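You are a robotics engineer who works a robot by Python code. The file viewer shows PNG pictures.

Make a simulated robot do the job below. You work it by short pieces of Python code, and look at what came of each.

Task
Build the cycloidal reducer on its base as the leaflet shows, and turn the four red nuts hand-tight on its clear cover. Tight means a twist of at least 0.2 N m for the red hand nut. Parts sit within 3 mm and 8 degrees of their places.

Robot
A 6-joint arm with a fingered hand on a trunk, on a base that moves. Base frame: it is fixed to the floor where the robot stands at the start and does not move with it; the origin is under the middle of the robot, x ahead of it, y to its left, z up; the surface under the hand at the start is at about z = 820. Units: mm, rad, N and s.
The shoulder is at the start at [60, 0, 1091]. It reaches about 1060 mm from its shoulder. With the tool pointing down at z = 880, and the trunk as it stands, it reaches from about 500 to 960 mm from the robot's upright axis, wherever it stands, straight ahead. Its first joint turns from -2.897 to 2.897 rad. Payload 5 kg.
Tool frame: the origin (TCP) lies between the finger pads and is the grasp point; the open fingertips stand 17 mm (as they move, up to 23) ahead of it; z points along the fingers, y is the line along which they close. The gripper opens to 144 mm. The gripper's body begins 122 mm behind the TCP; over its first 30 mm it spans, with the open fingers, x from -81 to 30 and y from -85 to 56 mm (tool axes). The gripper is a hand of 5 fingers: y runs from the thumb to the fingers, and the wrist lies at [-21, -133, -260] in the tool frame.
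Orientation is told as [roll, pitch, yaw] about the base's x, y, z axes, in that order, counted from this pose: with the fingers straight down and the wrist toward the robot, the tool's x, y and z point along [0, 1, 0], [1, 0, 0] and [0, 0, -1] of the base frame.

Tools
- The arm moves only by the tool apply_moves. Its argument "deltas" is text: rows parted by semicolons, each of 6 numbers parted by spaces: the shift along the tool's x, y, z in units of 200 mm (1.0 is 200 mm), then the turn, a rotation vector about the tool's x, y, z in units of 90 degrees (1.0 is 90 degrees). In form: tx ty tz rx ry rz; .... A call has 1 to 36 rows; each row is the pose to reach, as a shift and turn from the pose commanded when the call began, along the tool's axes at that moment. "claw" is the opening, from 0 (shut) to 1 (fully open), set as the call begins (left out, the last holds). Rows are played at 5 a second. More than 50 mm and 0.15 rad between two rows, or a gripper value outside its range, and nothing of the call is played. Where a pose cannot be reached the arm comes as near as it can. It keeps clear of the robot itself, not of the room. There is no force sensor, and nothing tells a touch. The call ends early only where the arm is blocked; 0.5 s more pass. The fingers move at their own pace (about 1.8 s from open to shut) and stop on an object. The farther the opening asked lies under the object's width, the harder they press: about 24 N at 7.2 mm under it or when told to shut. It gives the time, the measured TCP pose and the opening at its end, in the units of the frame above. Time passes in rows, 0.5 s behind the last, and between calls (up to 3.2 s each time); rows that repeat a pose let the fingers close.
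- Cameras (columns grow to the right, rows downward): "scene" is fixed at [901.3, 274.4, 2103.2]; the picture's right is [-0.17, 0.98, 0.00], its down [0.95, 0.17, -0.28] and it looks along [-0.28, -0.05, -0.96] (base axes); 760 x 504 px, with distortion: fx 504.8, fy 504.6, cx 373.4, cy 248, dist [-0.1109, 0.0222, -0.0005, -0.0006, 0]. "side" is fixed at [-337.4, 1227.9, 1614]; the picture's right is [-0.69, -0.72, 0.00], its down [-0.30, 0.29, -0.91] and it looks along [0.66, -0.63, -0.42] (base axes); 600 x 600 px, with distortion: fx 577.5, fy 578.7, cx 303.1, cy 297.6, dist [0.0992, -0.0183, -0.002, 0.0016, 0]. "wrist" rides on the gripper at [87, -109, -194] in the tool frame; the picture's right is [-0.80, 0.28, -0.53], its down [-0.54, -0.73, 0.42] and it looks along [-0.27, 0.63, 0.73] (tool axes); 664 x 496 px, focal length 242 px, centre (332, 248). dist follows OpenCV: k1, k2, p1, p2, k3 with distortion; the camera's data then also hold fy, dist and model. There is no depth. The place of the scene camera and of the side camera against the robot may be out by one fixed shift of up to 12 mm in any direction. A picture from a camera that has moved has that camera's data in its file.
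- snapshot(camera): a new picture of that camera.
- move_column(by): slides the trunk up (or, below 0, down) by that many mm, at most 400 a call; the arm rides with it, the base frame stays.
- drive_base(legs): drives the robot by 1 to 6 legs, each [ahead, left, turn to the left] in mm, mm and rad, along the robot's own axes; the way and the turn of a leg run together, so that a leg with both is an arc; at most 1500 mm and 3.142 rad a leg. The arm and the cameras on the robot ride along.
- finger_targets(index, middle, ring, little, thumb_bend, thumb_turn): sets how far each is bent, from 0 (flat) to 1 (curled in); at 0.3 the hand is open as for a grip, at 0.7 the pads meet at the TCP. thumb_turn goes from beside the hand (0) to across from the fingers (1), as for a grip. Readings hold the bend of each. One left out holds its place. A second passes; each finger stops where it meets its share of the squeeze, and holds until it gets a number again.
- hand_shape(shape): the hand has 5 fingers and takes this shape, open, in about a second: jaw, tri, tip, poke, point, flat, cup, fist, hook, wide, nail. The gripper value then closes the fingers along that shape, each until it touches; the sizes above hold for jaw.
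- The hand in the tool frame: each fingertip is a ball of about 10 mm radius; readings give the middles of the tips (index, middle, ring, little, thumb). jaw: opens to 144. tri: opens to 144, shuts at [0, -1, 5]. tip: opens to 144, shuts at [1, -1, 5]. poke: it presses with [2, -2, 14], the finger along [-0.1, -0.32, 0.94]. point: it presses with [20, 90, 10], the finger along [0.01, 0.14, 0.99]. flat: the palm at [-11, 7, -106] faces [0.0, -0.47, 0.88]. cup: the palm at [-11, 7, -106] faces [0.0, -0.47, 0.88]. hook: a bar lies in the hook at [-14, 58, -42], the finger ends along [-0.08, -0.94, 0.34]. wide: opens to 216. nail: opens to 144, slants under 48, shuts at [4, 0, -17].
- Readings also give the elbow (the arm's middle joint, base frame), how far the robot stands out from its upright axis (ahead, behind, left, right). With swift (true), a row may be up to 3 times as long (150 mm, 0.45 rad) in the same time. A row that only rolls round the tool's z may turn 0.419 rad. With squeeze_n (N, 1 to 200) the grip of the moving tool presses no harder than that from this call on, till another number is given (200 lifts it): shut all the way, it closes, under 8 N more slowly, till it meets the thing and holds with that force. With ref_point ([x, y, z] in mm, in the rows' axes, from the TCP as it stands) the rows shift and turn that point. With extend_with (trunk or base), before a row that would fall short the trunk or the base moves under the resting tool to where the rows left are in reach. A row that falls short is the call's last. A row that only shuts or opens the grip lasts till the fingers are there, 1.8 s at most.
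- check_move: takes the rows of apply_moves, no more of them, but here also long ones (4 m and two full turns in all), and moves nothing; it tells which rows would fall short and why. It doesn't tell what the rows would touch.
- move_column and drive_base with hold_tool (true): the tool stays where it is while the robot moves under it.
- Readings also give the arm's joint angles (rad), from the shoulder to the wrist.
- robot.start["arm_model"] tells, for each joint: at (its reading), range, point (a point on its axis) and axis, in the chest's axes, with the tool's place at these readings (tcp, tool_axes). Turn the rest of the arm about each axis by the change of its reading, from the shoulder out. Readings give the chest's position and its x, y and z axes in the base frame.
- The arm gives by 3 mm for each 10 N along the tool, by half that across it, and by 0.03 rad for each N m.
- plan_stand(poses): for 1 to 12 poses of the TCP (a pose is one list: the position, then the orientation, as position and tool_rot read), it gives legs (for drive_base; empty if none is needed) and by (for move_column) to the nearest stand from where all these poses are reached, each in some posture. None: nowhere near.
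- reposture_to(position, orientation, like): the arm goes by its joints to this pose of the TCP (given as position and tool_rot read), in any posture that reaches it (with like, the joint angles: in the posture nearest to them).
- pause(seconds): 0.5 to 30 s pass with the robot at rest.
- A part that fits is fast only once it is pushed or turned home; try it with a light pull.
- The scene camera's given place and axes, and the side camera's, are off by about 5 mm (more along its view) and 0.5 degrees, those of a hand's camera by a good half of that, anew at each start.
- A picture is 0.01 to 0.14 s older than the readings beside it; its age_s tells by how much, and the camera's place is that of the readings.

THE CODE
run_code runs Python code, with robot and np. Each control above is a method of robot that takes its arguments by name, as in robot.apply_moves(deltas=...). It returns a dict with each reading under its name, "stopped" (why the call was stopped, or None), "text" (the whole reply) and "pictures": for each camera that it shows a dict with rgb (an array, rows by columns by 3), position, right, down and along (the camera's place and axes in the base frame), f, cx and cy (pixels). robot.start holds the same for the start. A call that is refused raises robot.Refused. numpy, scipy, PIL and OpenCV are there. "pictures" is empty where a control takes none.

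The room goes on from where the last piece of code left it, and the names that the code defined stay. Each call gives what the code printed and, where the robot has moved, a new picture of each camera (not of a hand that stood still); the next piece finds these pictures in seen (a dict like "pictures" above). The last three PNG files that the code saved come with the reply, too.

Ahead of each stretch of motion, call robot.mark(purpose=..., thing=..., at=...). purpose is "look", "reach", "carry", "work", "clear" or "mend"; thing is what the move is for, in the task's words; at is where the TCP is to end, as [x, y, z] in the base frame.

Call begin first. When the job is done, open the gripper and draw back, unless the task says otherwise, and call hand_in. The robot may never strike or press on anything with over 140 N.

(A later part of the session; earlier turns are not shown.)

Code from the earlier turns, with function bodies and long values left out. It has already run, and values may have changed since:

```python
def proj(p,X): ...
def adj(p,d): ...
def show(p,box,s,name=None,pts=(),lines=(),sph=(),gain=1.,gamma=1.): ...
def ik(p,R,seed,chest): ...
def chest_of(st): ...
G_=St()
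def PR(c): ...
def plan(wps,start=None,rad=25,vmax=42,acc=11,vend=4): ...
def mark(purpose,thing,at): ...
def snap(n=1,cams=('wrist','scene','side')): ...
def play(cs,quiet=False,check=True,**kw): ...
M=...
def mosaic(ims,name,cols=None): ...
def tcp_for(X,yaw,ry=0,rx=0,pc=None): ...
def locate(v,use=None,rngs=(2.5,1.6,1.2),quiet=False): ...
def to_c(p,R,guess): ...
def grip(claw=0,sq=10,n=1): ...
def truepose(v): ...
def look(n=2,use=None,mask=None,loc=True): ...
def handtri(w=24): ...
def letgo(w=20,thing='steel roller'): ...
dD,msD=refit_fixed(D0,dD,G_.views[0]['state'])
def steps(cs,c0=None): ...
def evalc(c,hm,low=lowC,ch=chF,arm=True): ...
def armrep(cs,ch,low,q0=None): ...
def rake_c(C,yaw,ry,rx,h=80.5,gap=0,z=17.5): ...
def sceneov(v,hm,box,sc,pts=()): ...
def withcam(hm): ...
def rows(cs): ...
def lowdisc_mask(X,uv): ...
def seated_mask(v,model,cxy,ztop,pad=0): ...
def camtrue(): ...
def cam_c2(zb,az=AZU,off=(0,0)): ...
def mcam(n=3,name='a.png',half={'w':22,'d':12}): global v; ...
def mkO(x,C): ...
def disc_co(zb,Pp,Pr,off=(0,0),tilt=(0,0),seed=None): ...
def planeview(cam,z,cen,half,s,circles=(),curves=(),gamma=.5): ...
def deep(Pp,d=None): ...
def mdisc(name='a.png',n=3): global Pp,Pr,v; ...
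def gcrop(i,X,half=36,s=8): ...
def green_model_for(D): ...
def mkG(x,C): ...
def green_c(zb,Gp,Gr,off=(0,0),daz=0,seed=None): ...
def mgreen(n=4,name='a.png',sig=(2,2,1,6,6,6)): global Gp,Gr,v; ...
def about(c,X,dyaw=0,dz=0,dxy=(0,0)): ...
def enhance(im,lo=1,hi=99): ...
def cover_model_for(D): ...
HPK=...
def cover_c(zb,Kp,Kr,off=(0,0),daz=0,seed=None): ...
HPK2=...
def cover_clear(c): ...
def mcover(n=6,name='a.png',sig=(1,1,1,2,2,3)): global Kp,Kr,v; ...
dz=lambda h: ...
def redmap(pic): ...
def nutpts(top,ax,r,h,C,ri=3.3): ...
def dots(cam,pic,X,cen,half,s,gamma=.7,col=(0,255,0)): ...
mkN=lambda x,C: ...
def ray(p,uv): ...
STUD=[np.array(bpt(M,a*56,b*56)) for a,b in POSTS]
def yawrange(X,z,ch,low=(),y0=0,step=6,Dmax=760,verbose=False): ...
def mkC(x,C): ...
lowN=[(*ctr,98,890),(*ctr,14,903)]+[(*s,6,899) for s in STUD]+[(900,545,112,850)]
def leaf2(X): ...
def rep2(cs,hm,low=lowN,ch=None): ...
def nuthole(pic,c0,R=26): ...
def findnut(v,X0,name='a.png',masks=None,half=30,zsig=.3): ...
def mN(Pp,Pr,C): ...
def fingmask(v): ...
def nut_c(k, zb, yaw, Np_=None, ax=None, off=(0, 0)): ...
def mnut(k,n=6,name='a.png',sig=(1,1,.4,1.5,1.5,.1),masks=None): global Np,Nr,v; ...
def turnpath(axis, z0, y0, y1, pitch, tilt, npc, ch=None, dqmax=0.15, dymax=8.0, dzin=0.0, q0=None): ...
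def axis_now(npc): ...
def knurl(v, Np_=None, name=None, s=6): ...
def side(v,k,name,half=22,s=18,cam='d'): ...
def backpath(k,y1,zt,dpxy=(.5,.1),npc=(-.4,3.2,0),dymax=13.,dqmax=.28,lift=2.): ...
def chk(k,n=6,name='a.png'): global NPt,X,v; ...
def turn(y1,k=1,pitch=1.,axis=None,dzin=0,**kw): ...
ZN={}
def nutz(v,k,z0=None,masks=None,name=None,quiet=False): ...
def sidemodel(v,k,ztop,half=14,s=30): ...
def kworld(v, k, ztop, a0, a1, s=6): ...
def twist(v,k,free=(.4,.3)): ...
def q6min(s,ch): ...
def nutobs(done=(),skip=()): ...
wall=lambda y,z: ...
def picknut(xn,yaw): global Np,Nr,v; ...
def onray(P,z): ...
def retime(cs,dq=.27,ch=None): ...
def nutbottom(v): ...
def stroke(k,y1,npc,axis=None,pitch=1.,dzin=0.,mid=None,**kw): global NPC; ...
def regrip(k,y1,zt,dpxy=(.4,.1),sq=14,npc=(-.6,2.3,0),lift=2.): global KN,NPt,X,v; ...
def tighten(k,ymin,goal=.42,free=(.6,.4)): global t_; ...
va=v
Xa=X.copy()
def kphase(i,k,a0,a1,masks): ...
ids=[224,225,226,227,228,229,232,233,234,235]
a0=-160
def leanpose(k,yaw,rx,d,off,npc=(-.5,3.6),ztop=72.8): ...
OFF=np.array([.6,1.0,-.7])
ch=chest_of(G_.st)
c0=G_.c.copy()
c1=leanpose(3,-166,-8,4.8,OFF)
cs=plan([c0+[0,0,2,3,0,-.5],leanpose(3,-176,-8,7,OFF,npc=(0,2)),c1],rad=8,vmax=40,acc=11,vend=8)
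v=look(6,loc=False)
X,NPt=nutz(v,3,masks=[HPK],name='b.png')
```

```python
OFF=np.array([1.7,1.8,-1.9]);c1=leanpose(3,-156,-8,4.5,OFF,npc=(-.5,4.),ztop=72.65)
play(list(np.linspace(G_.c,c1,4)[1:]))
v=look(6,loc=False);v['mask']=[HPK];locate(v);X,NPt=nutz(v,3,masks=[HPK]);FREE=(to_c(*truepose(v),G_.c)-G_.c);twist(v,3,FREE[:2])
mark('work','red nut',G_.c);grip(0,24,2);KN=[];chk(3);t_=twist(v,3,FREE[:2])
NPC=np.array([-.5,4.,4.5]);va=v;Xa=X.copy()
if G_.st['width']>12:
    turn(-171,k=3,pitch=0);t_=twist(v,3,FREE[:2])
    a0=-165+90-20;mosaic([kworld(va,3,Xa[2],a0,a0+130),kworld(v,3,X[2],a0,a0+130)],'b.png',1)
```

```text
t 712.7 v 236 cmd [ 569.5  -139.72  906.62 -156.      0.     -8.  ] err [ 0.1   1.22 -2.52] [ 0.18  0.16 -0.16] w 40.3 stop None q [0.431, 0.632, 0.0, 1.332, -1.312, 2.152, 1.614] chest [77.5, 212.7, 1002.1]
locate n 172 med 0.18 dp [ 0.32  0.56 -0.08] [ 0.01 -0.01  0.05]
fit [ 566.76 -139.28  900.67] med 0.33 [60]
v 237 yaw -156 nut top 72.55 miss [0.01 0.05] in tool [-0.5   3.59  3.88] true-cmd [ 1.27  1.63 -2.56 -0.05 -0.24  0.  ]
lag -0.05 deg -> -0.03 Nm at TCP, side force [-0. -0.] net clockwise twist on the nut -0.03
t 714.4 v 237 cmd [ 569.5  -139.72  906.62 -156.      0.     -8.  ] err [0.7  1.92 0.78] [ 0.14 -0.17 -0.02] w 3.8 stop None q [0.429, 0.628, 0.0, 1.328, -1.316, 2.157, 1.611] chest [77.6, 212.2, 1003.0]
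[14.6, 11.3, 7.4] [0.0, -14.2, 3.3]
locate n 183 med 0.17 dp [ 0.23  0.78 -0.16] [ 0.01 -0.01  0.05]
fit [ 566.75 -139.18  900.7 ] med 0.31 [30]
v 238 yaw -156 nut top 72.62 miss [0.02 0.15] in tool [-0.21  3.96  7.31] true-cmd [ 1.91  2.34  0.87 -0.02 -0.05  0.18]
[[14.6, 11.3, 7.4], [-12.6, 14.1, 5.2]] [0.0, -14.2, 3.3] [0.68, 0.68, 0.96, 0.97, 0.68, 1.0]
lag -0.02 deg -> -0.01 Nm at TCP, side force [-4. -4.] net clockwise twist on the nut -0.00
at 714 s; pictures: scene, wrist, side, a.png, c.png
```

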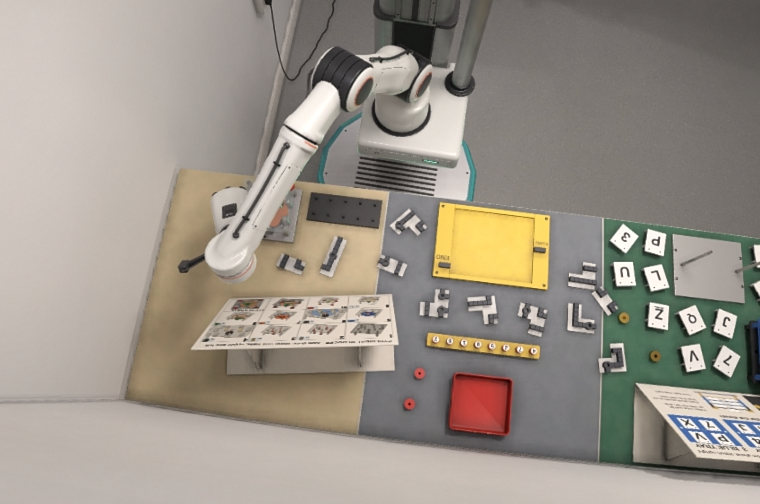

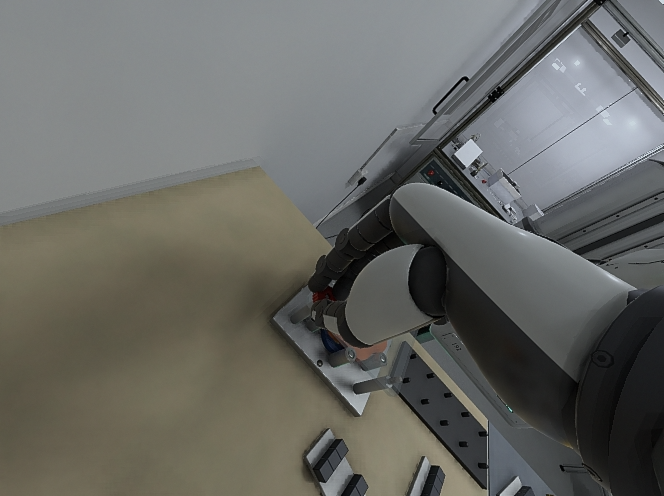

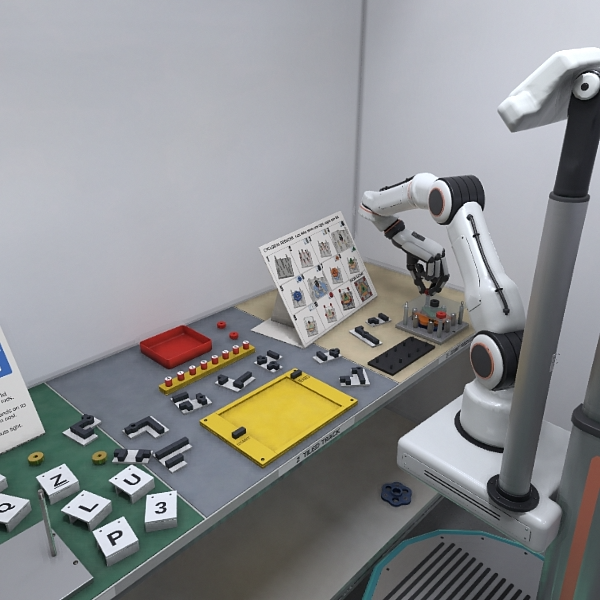

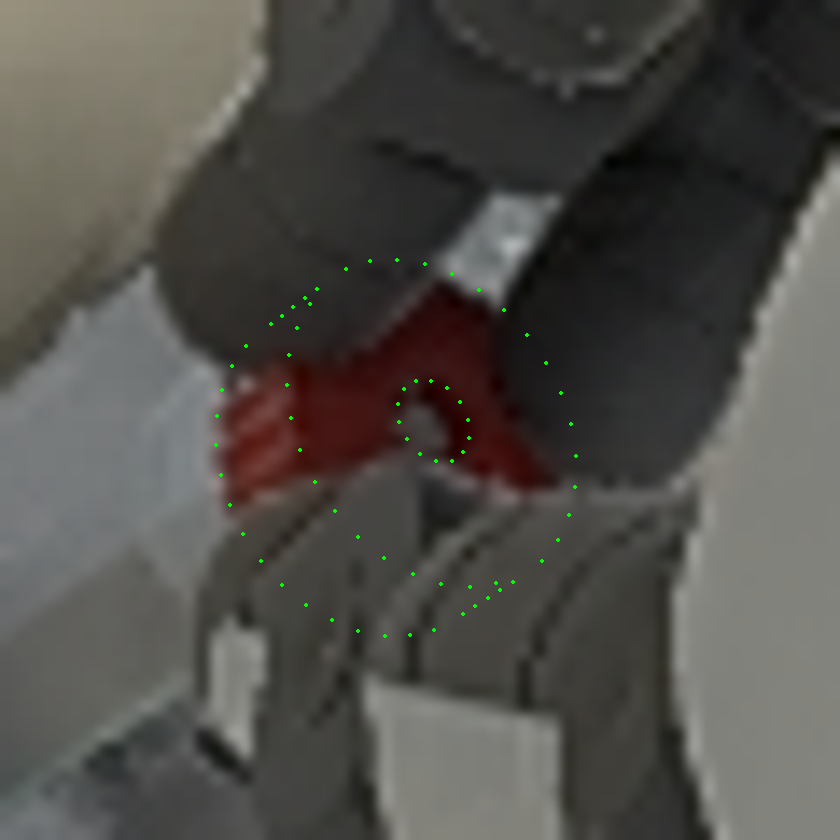

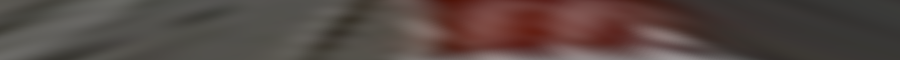

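```python
vs=snap(16)
def sidetips(w_,k,half=20,s=21):
    c=adj(w_['d'],dD);c0=proj(c,np.r_[STUD[k],M['bz']+74]).round().astype(int);return show(w_['d'],(c0[0]-half,c0[1]-half,c0[0]+half,c0[1]+half),s,gamma=.65)
mosaic([sidetips(G_.views[237],3),sidetips(vs,3)],'a.png')
mosaic([sidetips(G_.views[i],3,20,14) for i in (222,224,229)],'b.png')
for i in (199,202,221,222,224,225,229,233,238):
    s_=G_.views[i]['st'];print(i,s_['width'],s_['bend'],s_['fingertips'][0],s_['fingertips'][1],s_['fingertips'][4])
print(G_.st['text'][:900])
```

```text
199 20.5 [0.66, 0.65, 0.99, 1.0, 0.66, 1.0] [11.7, 19.5, 4.3] [-14.5, 20.0, 4.8] [0.6, -15.3, 3.0]
202 17.7 [0.66, 0.64, 1.0, 1.0, 0.67, 1.0] [13.0, 19.5, 3.2] [-12.8, 21.0, 5.1] [-3.9, -15.8, 2.7]
221 16.8 [0.67, 0.66, 0.98, 0.99, 0.65, 1.0] [12.6, 15.0, 5.6] [-12.8, 18.2, 5.3] [1.5, -18.7, 2.3]
222 15.3 [0.66, 0.66, 1.0, 1.0, 0.65, 1.0] [13.0, 16.1, 5.9] [-11.9, 17.3, 4.3] [0.0, -17.5, 3.4]
224 14.9 [0.67, 0.66, 1.0, 1.0, 0.65, 1.0] [13.4, 14.8, 5.9] [-13.3, 16.8, 5.2] [-0.9, -18.1, 3.3]
225 13.8 [0.7, 0.68, 1.0, 1.0, 0.66, 1.0] [12.9, 12.4, 5.0] [-12.7, 15.5, 4.0] [-0.2, -15.1, 3.5]
229 11.7 [0.7, 0.67, 1.0, 1.0, 0.66, 1.0] [13.1, 10.2, 5.2] [-13.3, 16.0, 5.1] [-1.8, -16.2, 3.1]
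233 6.1 [0.67, 0.69, 0.96, 0.97, 0.68, 1.0] [13.7, 13.2, 6.2] [-12.6, 13.6, 5.1] [0.0, -16.3, 4.0]
238 3.8 [0.68, 0.68, 0.96, 0.97, 0.68, 1.0] [14.6, 11.3, 7.4] [-12.6, 14.1, 5.2] [0.0, -14.2, 3.3]
time_s: 714.4
position: [570.2, -137.8, 907.4]
tool_rot: [-0.001, -0.136, -2.723]
width: 3.8
shape: tri
bend: [0.68, 0.68, 0.96, 0.97, 0.68, 1.0]
fingertips: [[14.6, 11.3, 7.4], [-12.6, 14.1, 5.2], [-34.8, -10.1, -80.8], [-52.1, -11.1, -90.4], [0.0, -14.2, 3.3]]
joint angles: [0.429, 0.628, 0.0, 1.328, -1.316, 2.157, 1.611]
elbow: [352.8, 112.8, 1269.5]
joints allow a turn about the tool's z of: [0.873, -1.92]
trunk travel left (down, up): [-412.0, 178.0]
robot x, y, heading: [76.6, 215.4, -0.002]
stands out: [702.0, 319.0, 319.0, 398.0]
chest position: [77.6, 212.2, 1003.0]
chest axes: [[1.0, 0.0005, -0.0009], [-0.0005, 1.0, 0.0001], [0.0009, -0.0001, 1.0]]
at 714 s; pictures: a.png, b.png
```

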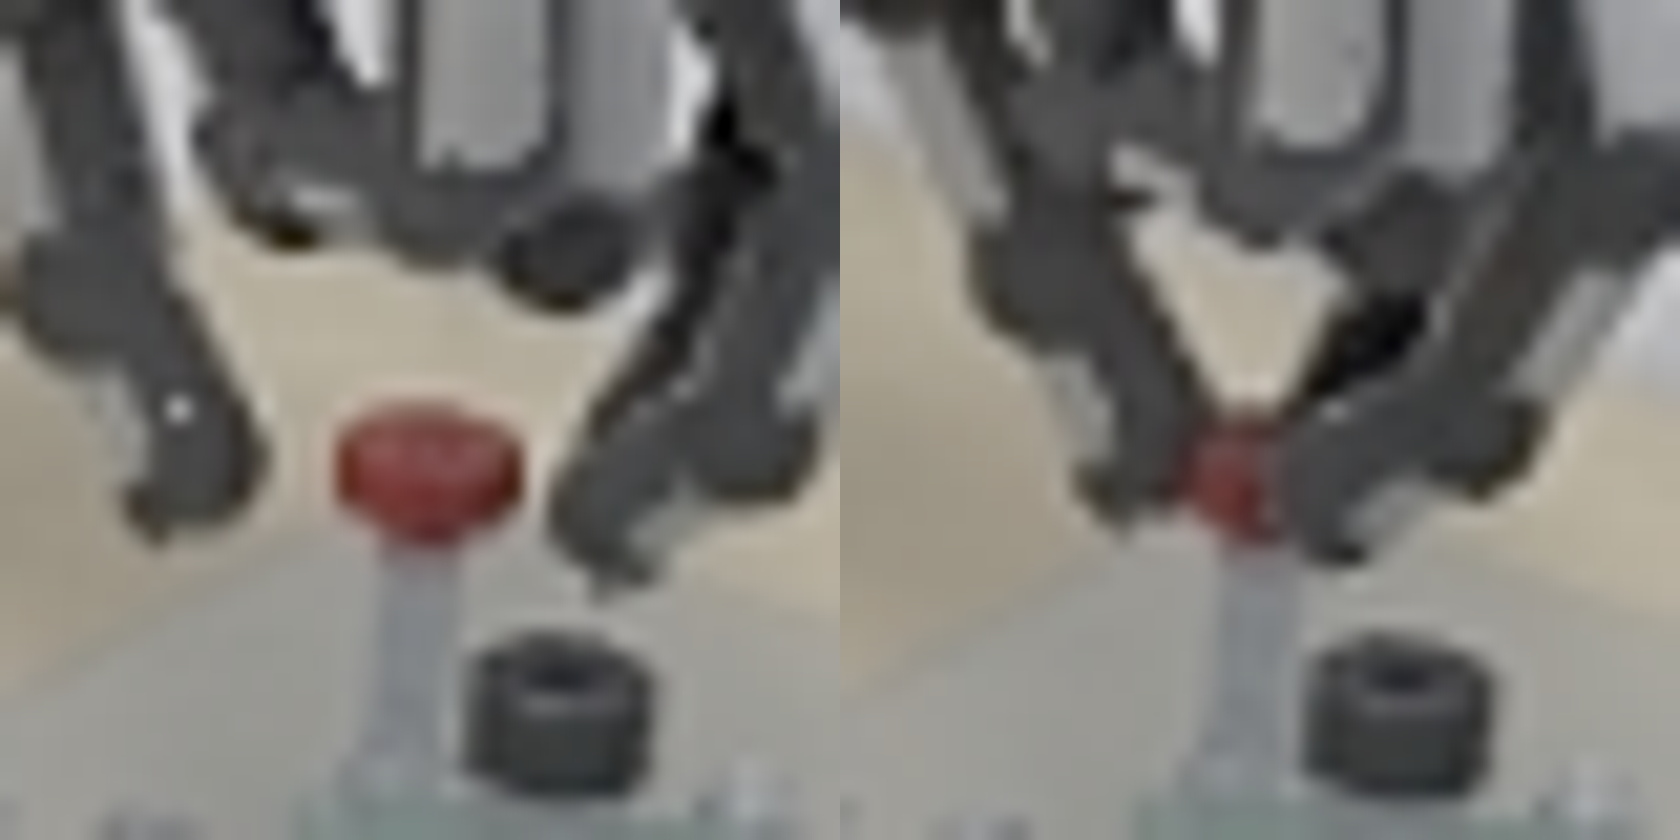

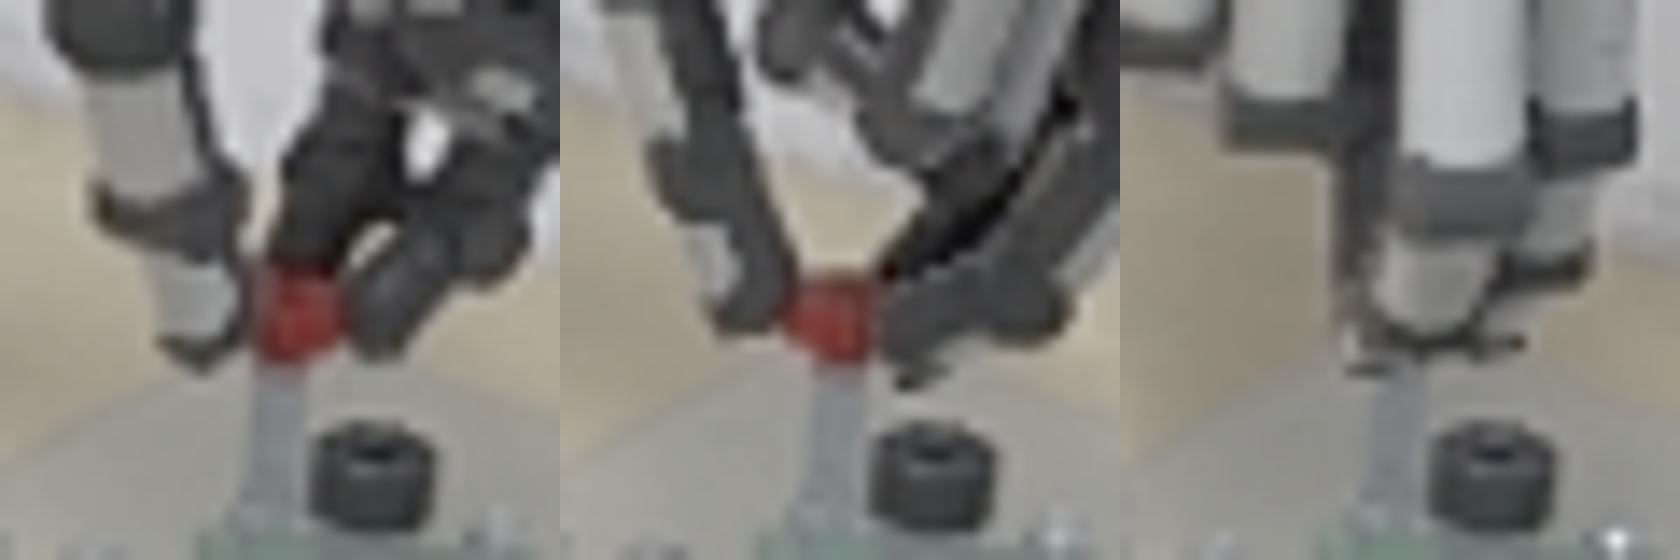

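```python
NPC=np.array([-.5,4.,4.5]);va=G_.views[238];Xa=X.copy()
turn(-168,k=3,pitch=0);t_=twist(v,3,FREE[:2]+[.3,.3]);vb=v;Xb_=X.copy()
if t_<.45 and NPt[2]<9:
    turn(-176,k=3,pitch=0);t_=twist(v,3,FREE[:2]+[.3,.3])
a0=-165+90-20;mosaic([kworld(va,3,Xa[2],a0,a0+130),kworld(vb,3,Xb_[2],a0,a0+130),kworld(v,3,X[2],a0,a0+130)],'b.png',1)
```

```text
rows 5 q min [ 0.43  0.63  0.    1.19 -1.37  2.16  1.59] max [ 0.47  0.72  0.    1.33 -1.32  2.37  1.61]
t 715.8 v 239 cmd [ 569.69 -140.67  906.62 -168.      0.     -8.  ] err [0.61 0.97 0.88] [-0.12 -0.    0.14] w 3.8 stop None q [0.464, 0.714, 0.0, 1.19, -1.368, 2.368, 1.592] chest [77.8, 211.8, 1002.9]
locate n 127 med 0.14 dp [0.6  0.25 0.21] [0.06 0.01 0.06]
fit [ 566.56 -139.36  900.79] med 0.3 [34]
v 240 yaw -168 nut top 72.87 miss [-0.04 -0.11] in tool [-1.28  4.06  7.02] true-cmd [2.22 1.04 0.8  0.17 0.11 0.01]
[[12.6, 7.5, 6.3], [-12.6, 15.8, 6.2]] [-6.2, -13.1, 3.2] [0.7, 0.67, 1.0, 1.0, 0.68, 1.0]
lag 0.17 deg -> 0.10 Nm at TCP, side force [-4.  5.] net clockwise twist on the nut 0.07
rows 4 q min [ 0.46  0.72  0.    1.1  -1.42  2.37  1.56] max [ 0.49  0.77  0.    1.19 -1.37  2.53  1.59]
t 717.0 v 240 cmd [ 569.71 -141.31  906.62 -176.      0.     -8.  ] err [1.29 2.41 0.58] [ 0.39  0.11 -0.07] w 4.0 stop None q [0.49, 0.775, 0.0, 1.089, -1.435, 2.548, 1.538] chest [78.1, 212.1, 1003.0]
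locate n 102 med 0.14 dp [0.5  0.86 0.25] [0.06 0.01 0.07]
fit [ 566.77 -139.41  900.83] med 0.33 [39]
v 241 yaw -176 nut top 72.66 miss [-0.04 -0.07] in tool [0.41 5.04 7.55] true-cmd [ 3.06  2.7   0.98  0.11 -0.4  -0.13]
[[14.8, 9.9, 6.3], [-12.8, 13.4, 4.8]] [-8.3, -10.5, 2.2] [0.69, 0.69, 1.0, 1.0, 0.69, 1.0]
lag 0.11 deg -> 0.06 Nm at TCP, side force [-8. -4.] net clockwise twist on the nut 0.08
at 717 s; pictures: scene, wrist, side, a.png, c.png, b.png
```

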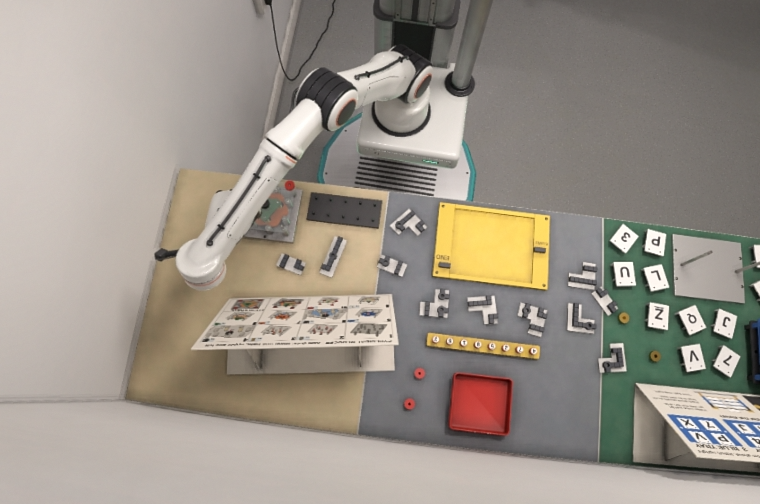

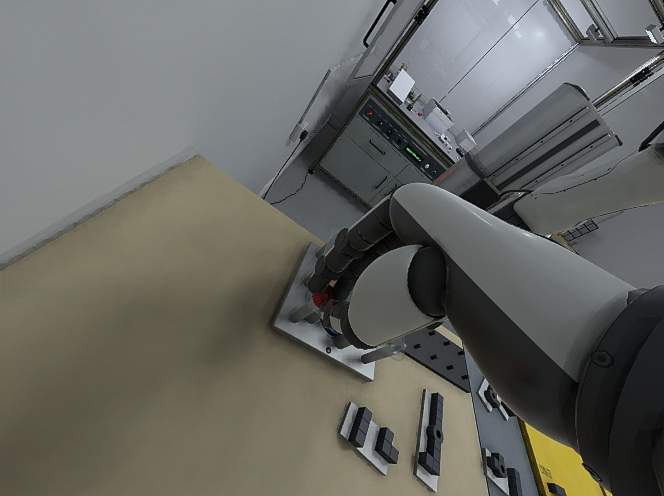

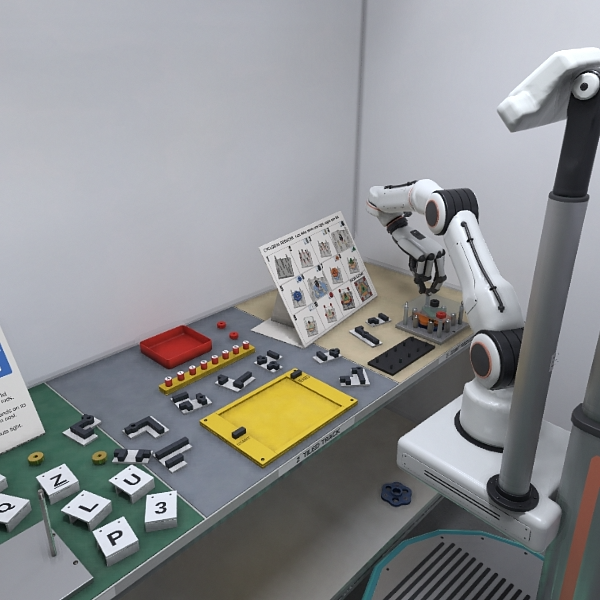

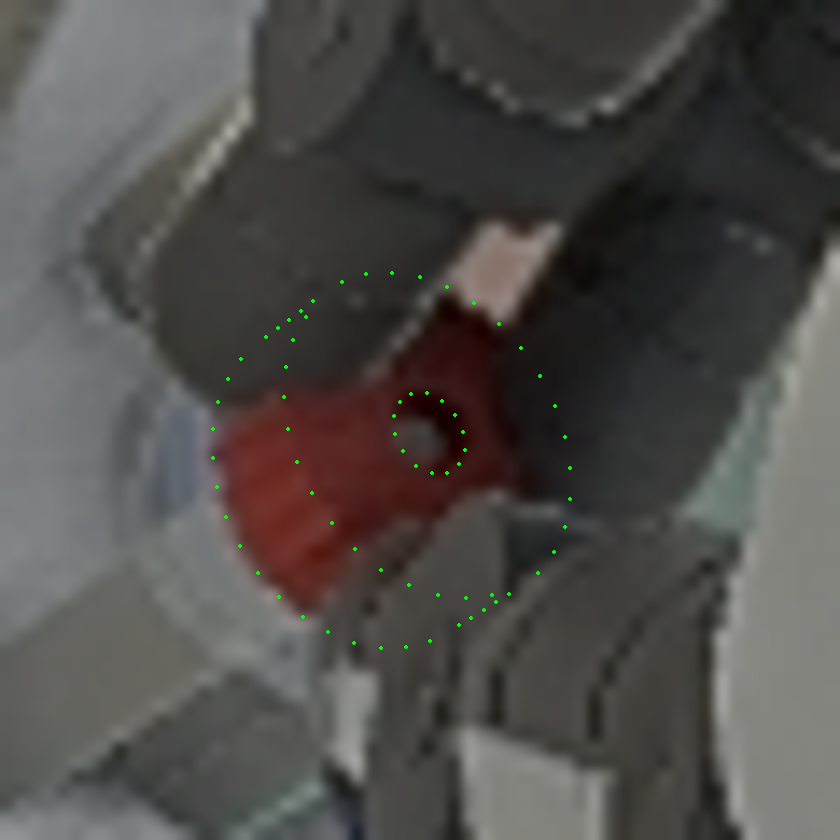

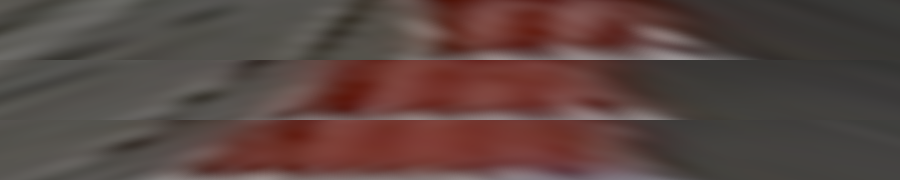

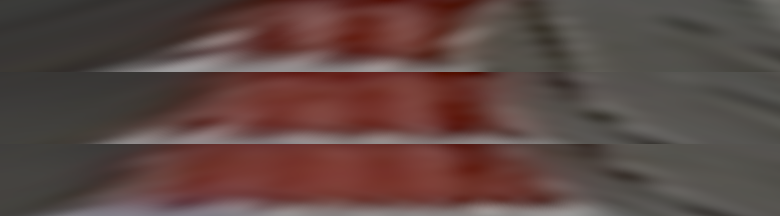

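```python
letgo(40,'red nut')
OFF=np.array([1.3,1.4,-2.0]);c1=leanpose(3,-146,-1.5,6.9,OFF,npc=(-.6,3.8),ztop=72.6)
cs=plan([leanpose(3,-160,-4,8.5,OFF,npc=(0,2.5),ztop=72.6),c1],rad=8,vmax=40,acc=11,vend=8);print(len(cs),steps(cs).max(0))
mark('reach','red nut',c1);play(cs)
v=look(6,loc=False);v['mask']=[HPK];locate(v);X,NPt=nutz(v,3,masks=[HPK],name='b.png');FREE=(to_c(*truepose(v),G_.c)-G_.c);print(G_.st['fingertips'],'TCP height',truepose(v)[0][2]-M['bz'])
```

```text
t 718.2 v 241 cmd [ 569.71 -141.31  906.62 -176.      0.     -8.  ] err [-1.21  0.11 -0.72] [0.03 0.43 0.04] w 40.2 stop None q [0.492, 0.775, 0.0, 1.096, -1.429, 2.536, 1.548] chest [78.0, 212.6, 1002.4]
8 [1.59 0.11]
t 720.1 v 241 cmd [ 569.14 -139.01  909.57 -146.      0.     -1.5 ] err [-1.64  0.91 -1.27] [-0.17 -0.06 -0.04] w 39.5 stop None q [0.445, 0.49, 0.0, 1.499, -1.161, 1.866, 1.642] chest [77.8, 212.9, 1002.4]
locate n 190 med 0.19 dp [ 0.74  0.35 -0.11] [0.04 0.   0.08]
fit [ 566.39 -139.03  900.3 ] med 0.27 [62]
v 242 yaw -146 nut top 72.70 miss [0.01 0.29] in tool [-0.19  2.79  7.44] true-cmd [ 0.25  1.48 -1.34  0.09  0.12 -0.01]
[[12.0, 30.2, 5.4], [-12.1, 29.8, 6.8], [-34.7, -10.1, -77.1], [-50.6, -12.1, -88.3], [-0.2, -31.3, 4.8]] TCP height 80.06044258928921
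at 720 s; pictures: scene, wrist, side, b.png
```

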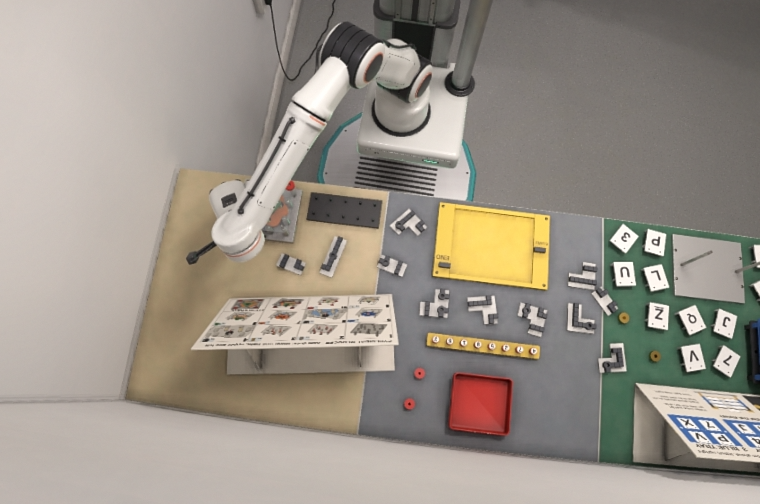

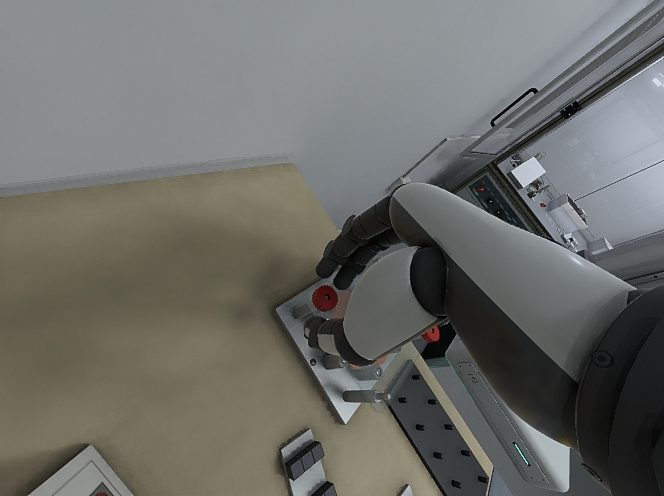

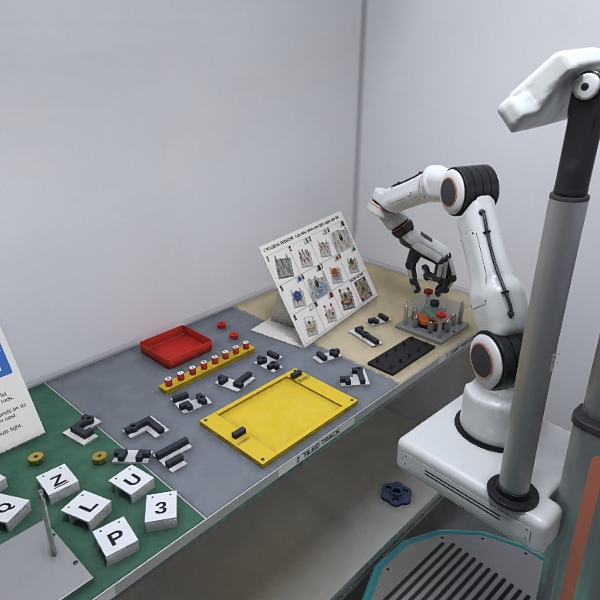

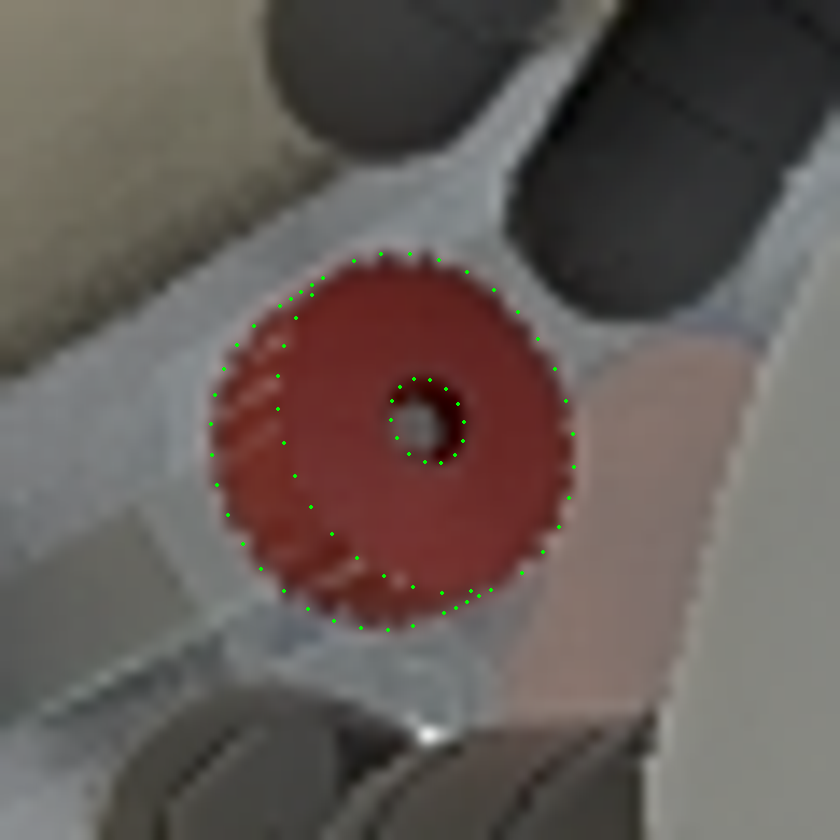

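```python
c1=G_.c.copy();c1[:3]+=PR(c1)[1]@np.array([.5,-1.1,.45]);play([c1,c1],check=False)
mark('work','red nut',G_.c);grip(0,24,2);KN=[];chk(3);t_=twist(v,3,FREE[:2]);print(G_.st['width'],'TCP height',truepose(v)[0][2]-M['bz'])
NPC=np.array([-.7,4.,6.8]);va=v;Xa=X.copy()
if G_.st['width']>12:
    turn(-160,k=3,pitch=0);t_=twist(v,3,FREE[:2])
    a0=-155+90-20;mosaic([kworld(va,3,Xa[2],a0,a0+130),kworld(v,3,X[2],a0,a0+130)],'b.png',1)
```

```text
t 720.5 v 242 cmd [ 570.32 -138.81  909.09 -146.      0.     -1.5 ] err [-2.12 -0.19 -0.69] [-0.17 -0.06 -0.04] w 39.5 stop None q [0.445, 0.494, 0.0, 1.494, -1.162, 1.869, 1.641] chest [77.9, 212.8, 1002.4]
t 722.8 v 242 cmd [ 570.32 -138.81  909.09 -146.      0.     -1.5 ] err [-0.52  0.91 -1.79] [-0.04 -0.04 -0.1 ] w 16.3 stop None q [0.443, 0.496, 0.0, 1.492, -1.162, 1.869, 1.644] chest [78.0, 212.8, 1002.4]
[12.9, 17.3, 6.1] [-0.9, -15.6, 2.9]
locate n 194 med 0.2 dp [ 0.18  0.7  -0.08] [-0.01 -0.    0.01]
fit [ 566.32 -138.92  900.28] med 0.41 [41]
v 243 yaw -146 nut top 72.76 miss [0.02 0.39] in tool [-1.04  4.22  6.6 ] true-cmd [ 0.72  1.48 -1.68 -0.06  0.12 -0.05]
[[12.9, 17.3, 6.1], [-14.8, 19.7, 5.1]] [-0.9, -15.6, 2.9] [0.66, 0.65, 1.0, 1.0, 0.66, 1.0]
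lag -0.06 deg -> -0.03 Nm at TCP, side force [-3.  0.] net clockwise twist on the nut -0.04
16.3 TCP height 79.24379165694415
rows 5 q min [ 0.44  0.5   0.    1.35 -1.18  1.88  1.63] max [ 0.47  0.59  0.    1.49 -1.16  2.08  1.67]
t 724.2 v 243 cmd [ 570.63 -139.8   909.09 -160.      0.     -1.5 ] err [ 1.07  0.6  -1.39] [-0.09  0.08 -0.03] w 14.1 stop None q [0.471, 0.588, 0.0, 1.351, -1.182, 2.079, 1.681] chest [78.2, 212.5, 1002.4]
locate n 135 med 0.19 dp [ 0.09  0.06 -0.06] [0.02 0.01 0.08]
fit [ 566.68 -139.14  900.57] med 0.41 [31]
v 244 yaw -160 nut top 72.62 miss [0.04 0.14] in tool [-2.2   5.03  6.85] true-cmd [ 1.87  0.33 -1.6   0.06  0.04 -0.13]
[[11.3, 12.4, 4.1], [-12.4, 18.2, 4.0]] [-3.2, -13.7, 1.7] [0.7, 0.67, 1.0, 1.0, 0.67, 1.0]
lag 0.06 deg -> 0.04 Nm at TCP, side force [-9.  6.] net clockwise twist on the nut -0.00
at 724 s; pictures: scene, wrist, side, a.png, c.png, b.png
```

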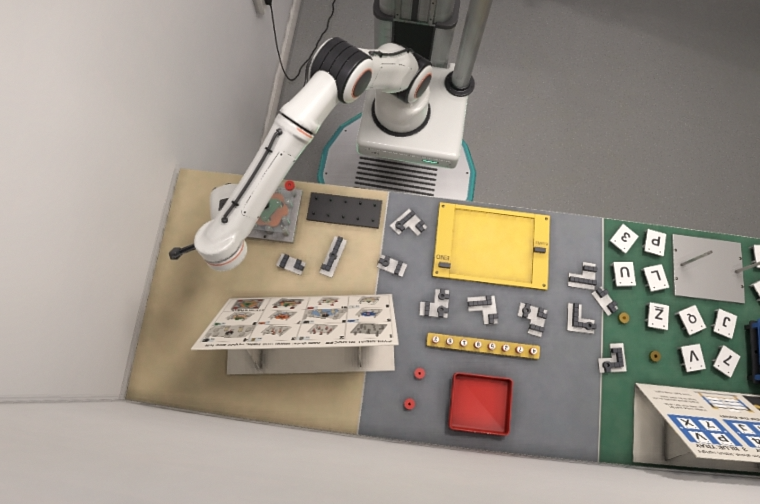

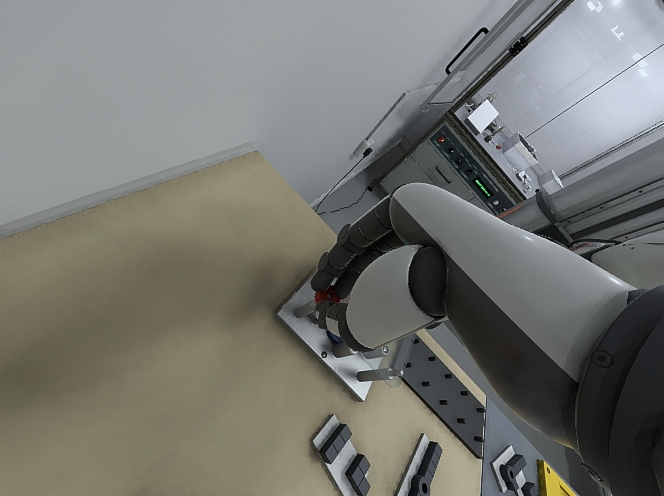

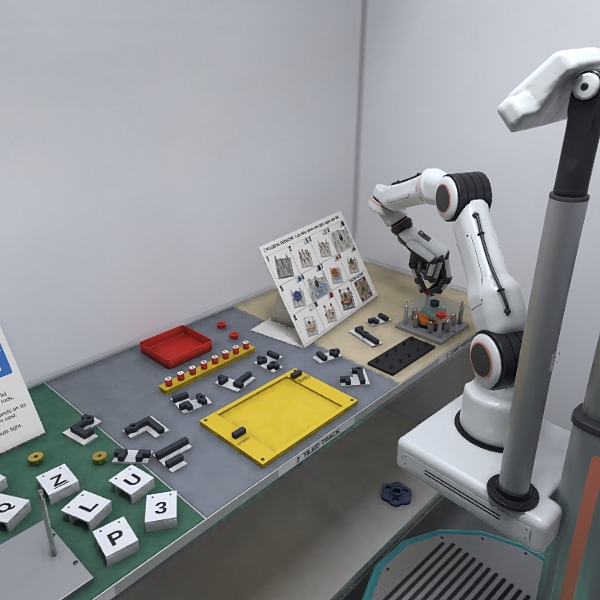

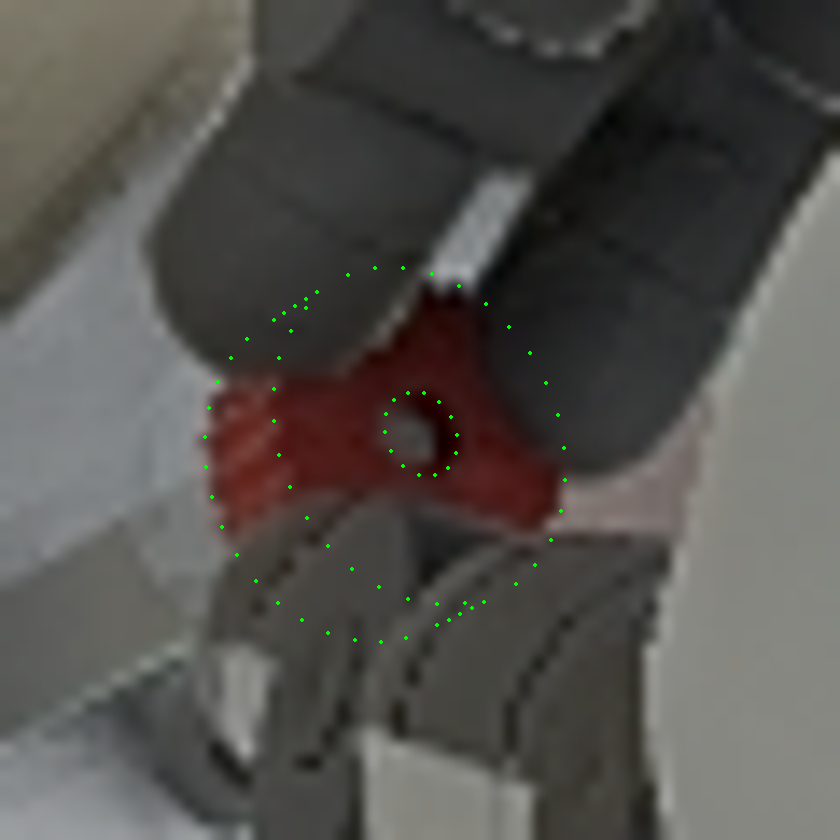

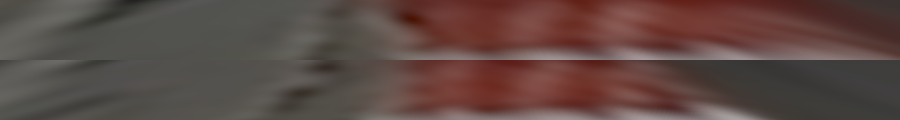

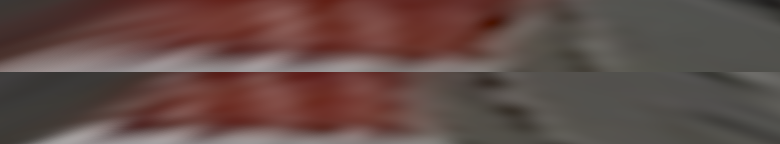

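```python
vb=v;Xb_=X.copy()
turn(-168,k=3,pitch=0);t_=twist(v,3,FREE[:2]);print(G_.st['width'],'TCP height',truepose(v)[0][2]-M['bz'])
mosaic([kworld(va,3,Xa[2],a0,a0+130),kworld(vb,3,Xb_[2],a0,a0+130),kworld(v,3,X[2],a0,a0+130)],'b.png',1)
```

```text
rows 4 q min [ 0.47  0.58  0.    1.27 -1.2   2.08  1.68] max [ 0.49  0.63  0.    1.35 -1.18  2.2   1.7 ]
t 725.3 v 244 cmd [ 570.7  -140.38  909.09 -168.      0.     -1.5 ] err [ 0.1  -1.42 -1.69] [-0.15  0.13  0.53] w 13.6 stop None q [0.49, 0.634, 0.0, 1.278, -1.197, 2.19, 1.698] chest [78.4, 212.4, 1002.4]
locate n 100 med 0.12 dp [0.3  0.38 0.43] [0.04 0.01 0.06]
fit [ 566.57 -139.36  900.7 ] med 0.45 [32]
v 245 yaw -168 nut top 72.80 miss [-0.05 -0.11] in tool [-2.52  5.04  7.22] true-cmd [ 1.73 -0.38 -1.05  0.57 -0.01 -0.18]
[[11.9, 10.9, 4.1], [-12.4, 18.2, 4.0]] [-5.0, -13.4, 2.3] [0.7, 0.67, 1.0, 1.0, 0.67, 1.0]
lag 0.57 deg -> 0.33 Nm at TCP, side force [-8. 10.] net clockwise twist on the nut 0.28
13.6 TCP height 79.86714782003514
at 725 s; pictures: scene, wrist, side, a.png, c.png, b.png
```

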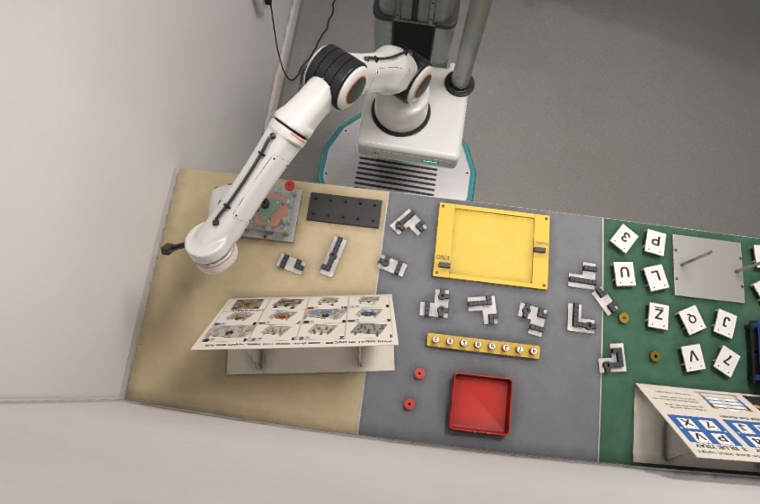

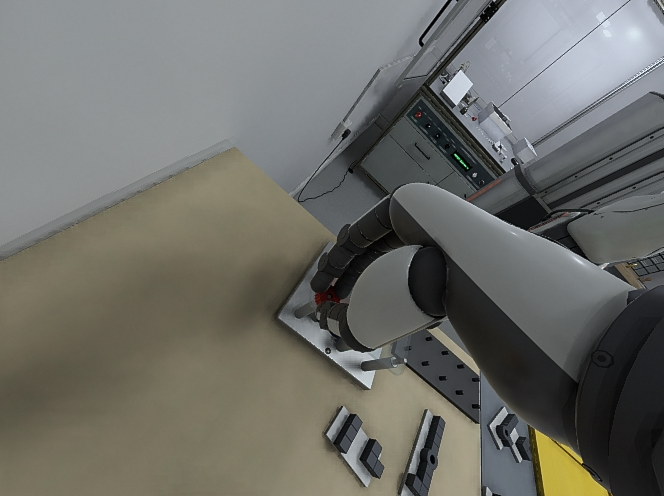

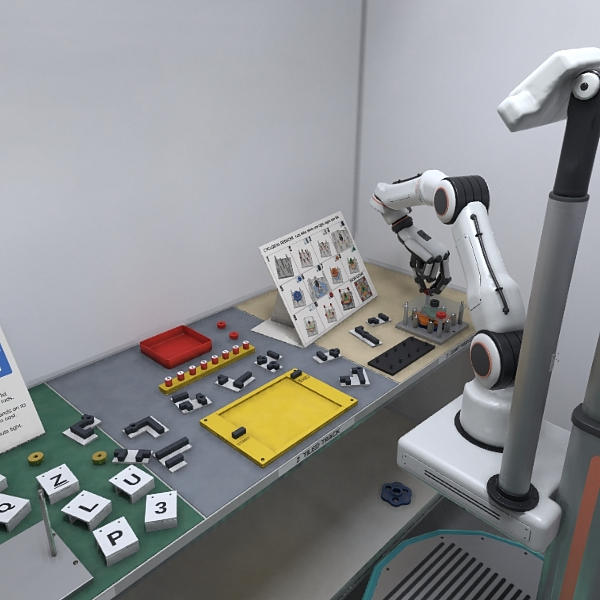

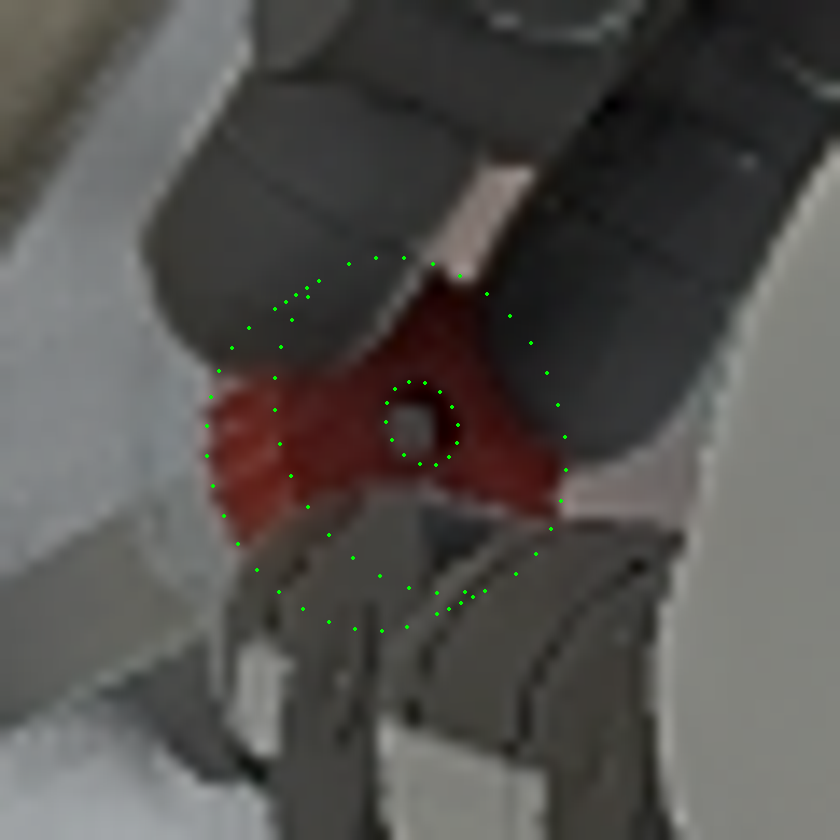

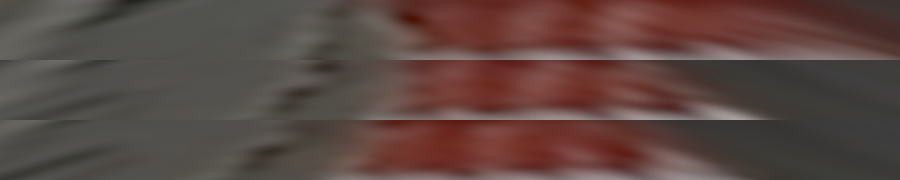

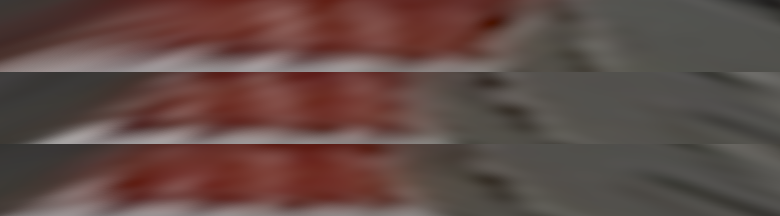

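```python
vc=v;Xc_=X.copy()
turn(-173,k=3,pitch=0);t_=twist(v,3,FREE[:2]);print(G_.st['width'],'TCP height',truepose(v)[0][2]-M['bz'])
mosaic([kworld(va,3,Xa[2],a0,a0+130),kworld(vb,3,Xb_[2],a0,a0+130),kworld(vc,3,Xc_[2],a0,a0+130),kworld(v,3,X[2],a0,a0+130)],'b.png',1)
```

```text
rows 3 q min [ 0.49  0.63  0.    1.23 -1.21  2.2   1.7 ] max [ 0.51  0.66  0.    1.27 -1.2   2.27  1.71]
t 726.1 v 245 cmd [ 570.7  -140.75  909.09 -173.      0.     -1.5 ] err [ 0.   -0.65 -1.19] [-0.09  0.27  0.54] w 14.0 stop None q [0.504, 0.667, 0.0, 1.225, -1.211, 2.269, 1.705] chest [78.3, 212.4, 1002.4]
locate n 86 med 0.12 dp [0.55 0.27 0.8 ] [0.06 0.01 0.06]
fit [ 566.78 -140.31  901.82] med 0.37 [31]
v 246 yaw -173 nut top 73.07 miss [-0.41 -0.76] in tool [-2.13  6.04  7.16] true-cmd [ 2.18 -0.63 -0.88  0.56 -0.05 -0.32]
[[11.9, 10.9, 4.1], [-13.2, 18.9, 5.1]] [-4.9, -12.1, 1.9] [0.7, 0.66, 1.0, 1.0, 0.67, 1.0]
lag 0.56 deg -> 0.32 Nm at TCP, side force [-11.  12.] net clockwise twist on the nut 0.28
14.0 TCP height 80.03534238748728
at 726 s; pictures: scene, wrist, side, a.png, c.png, b.png
```

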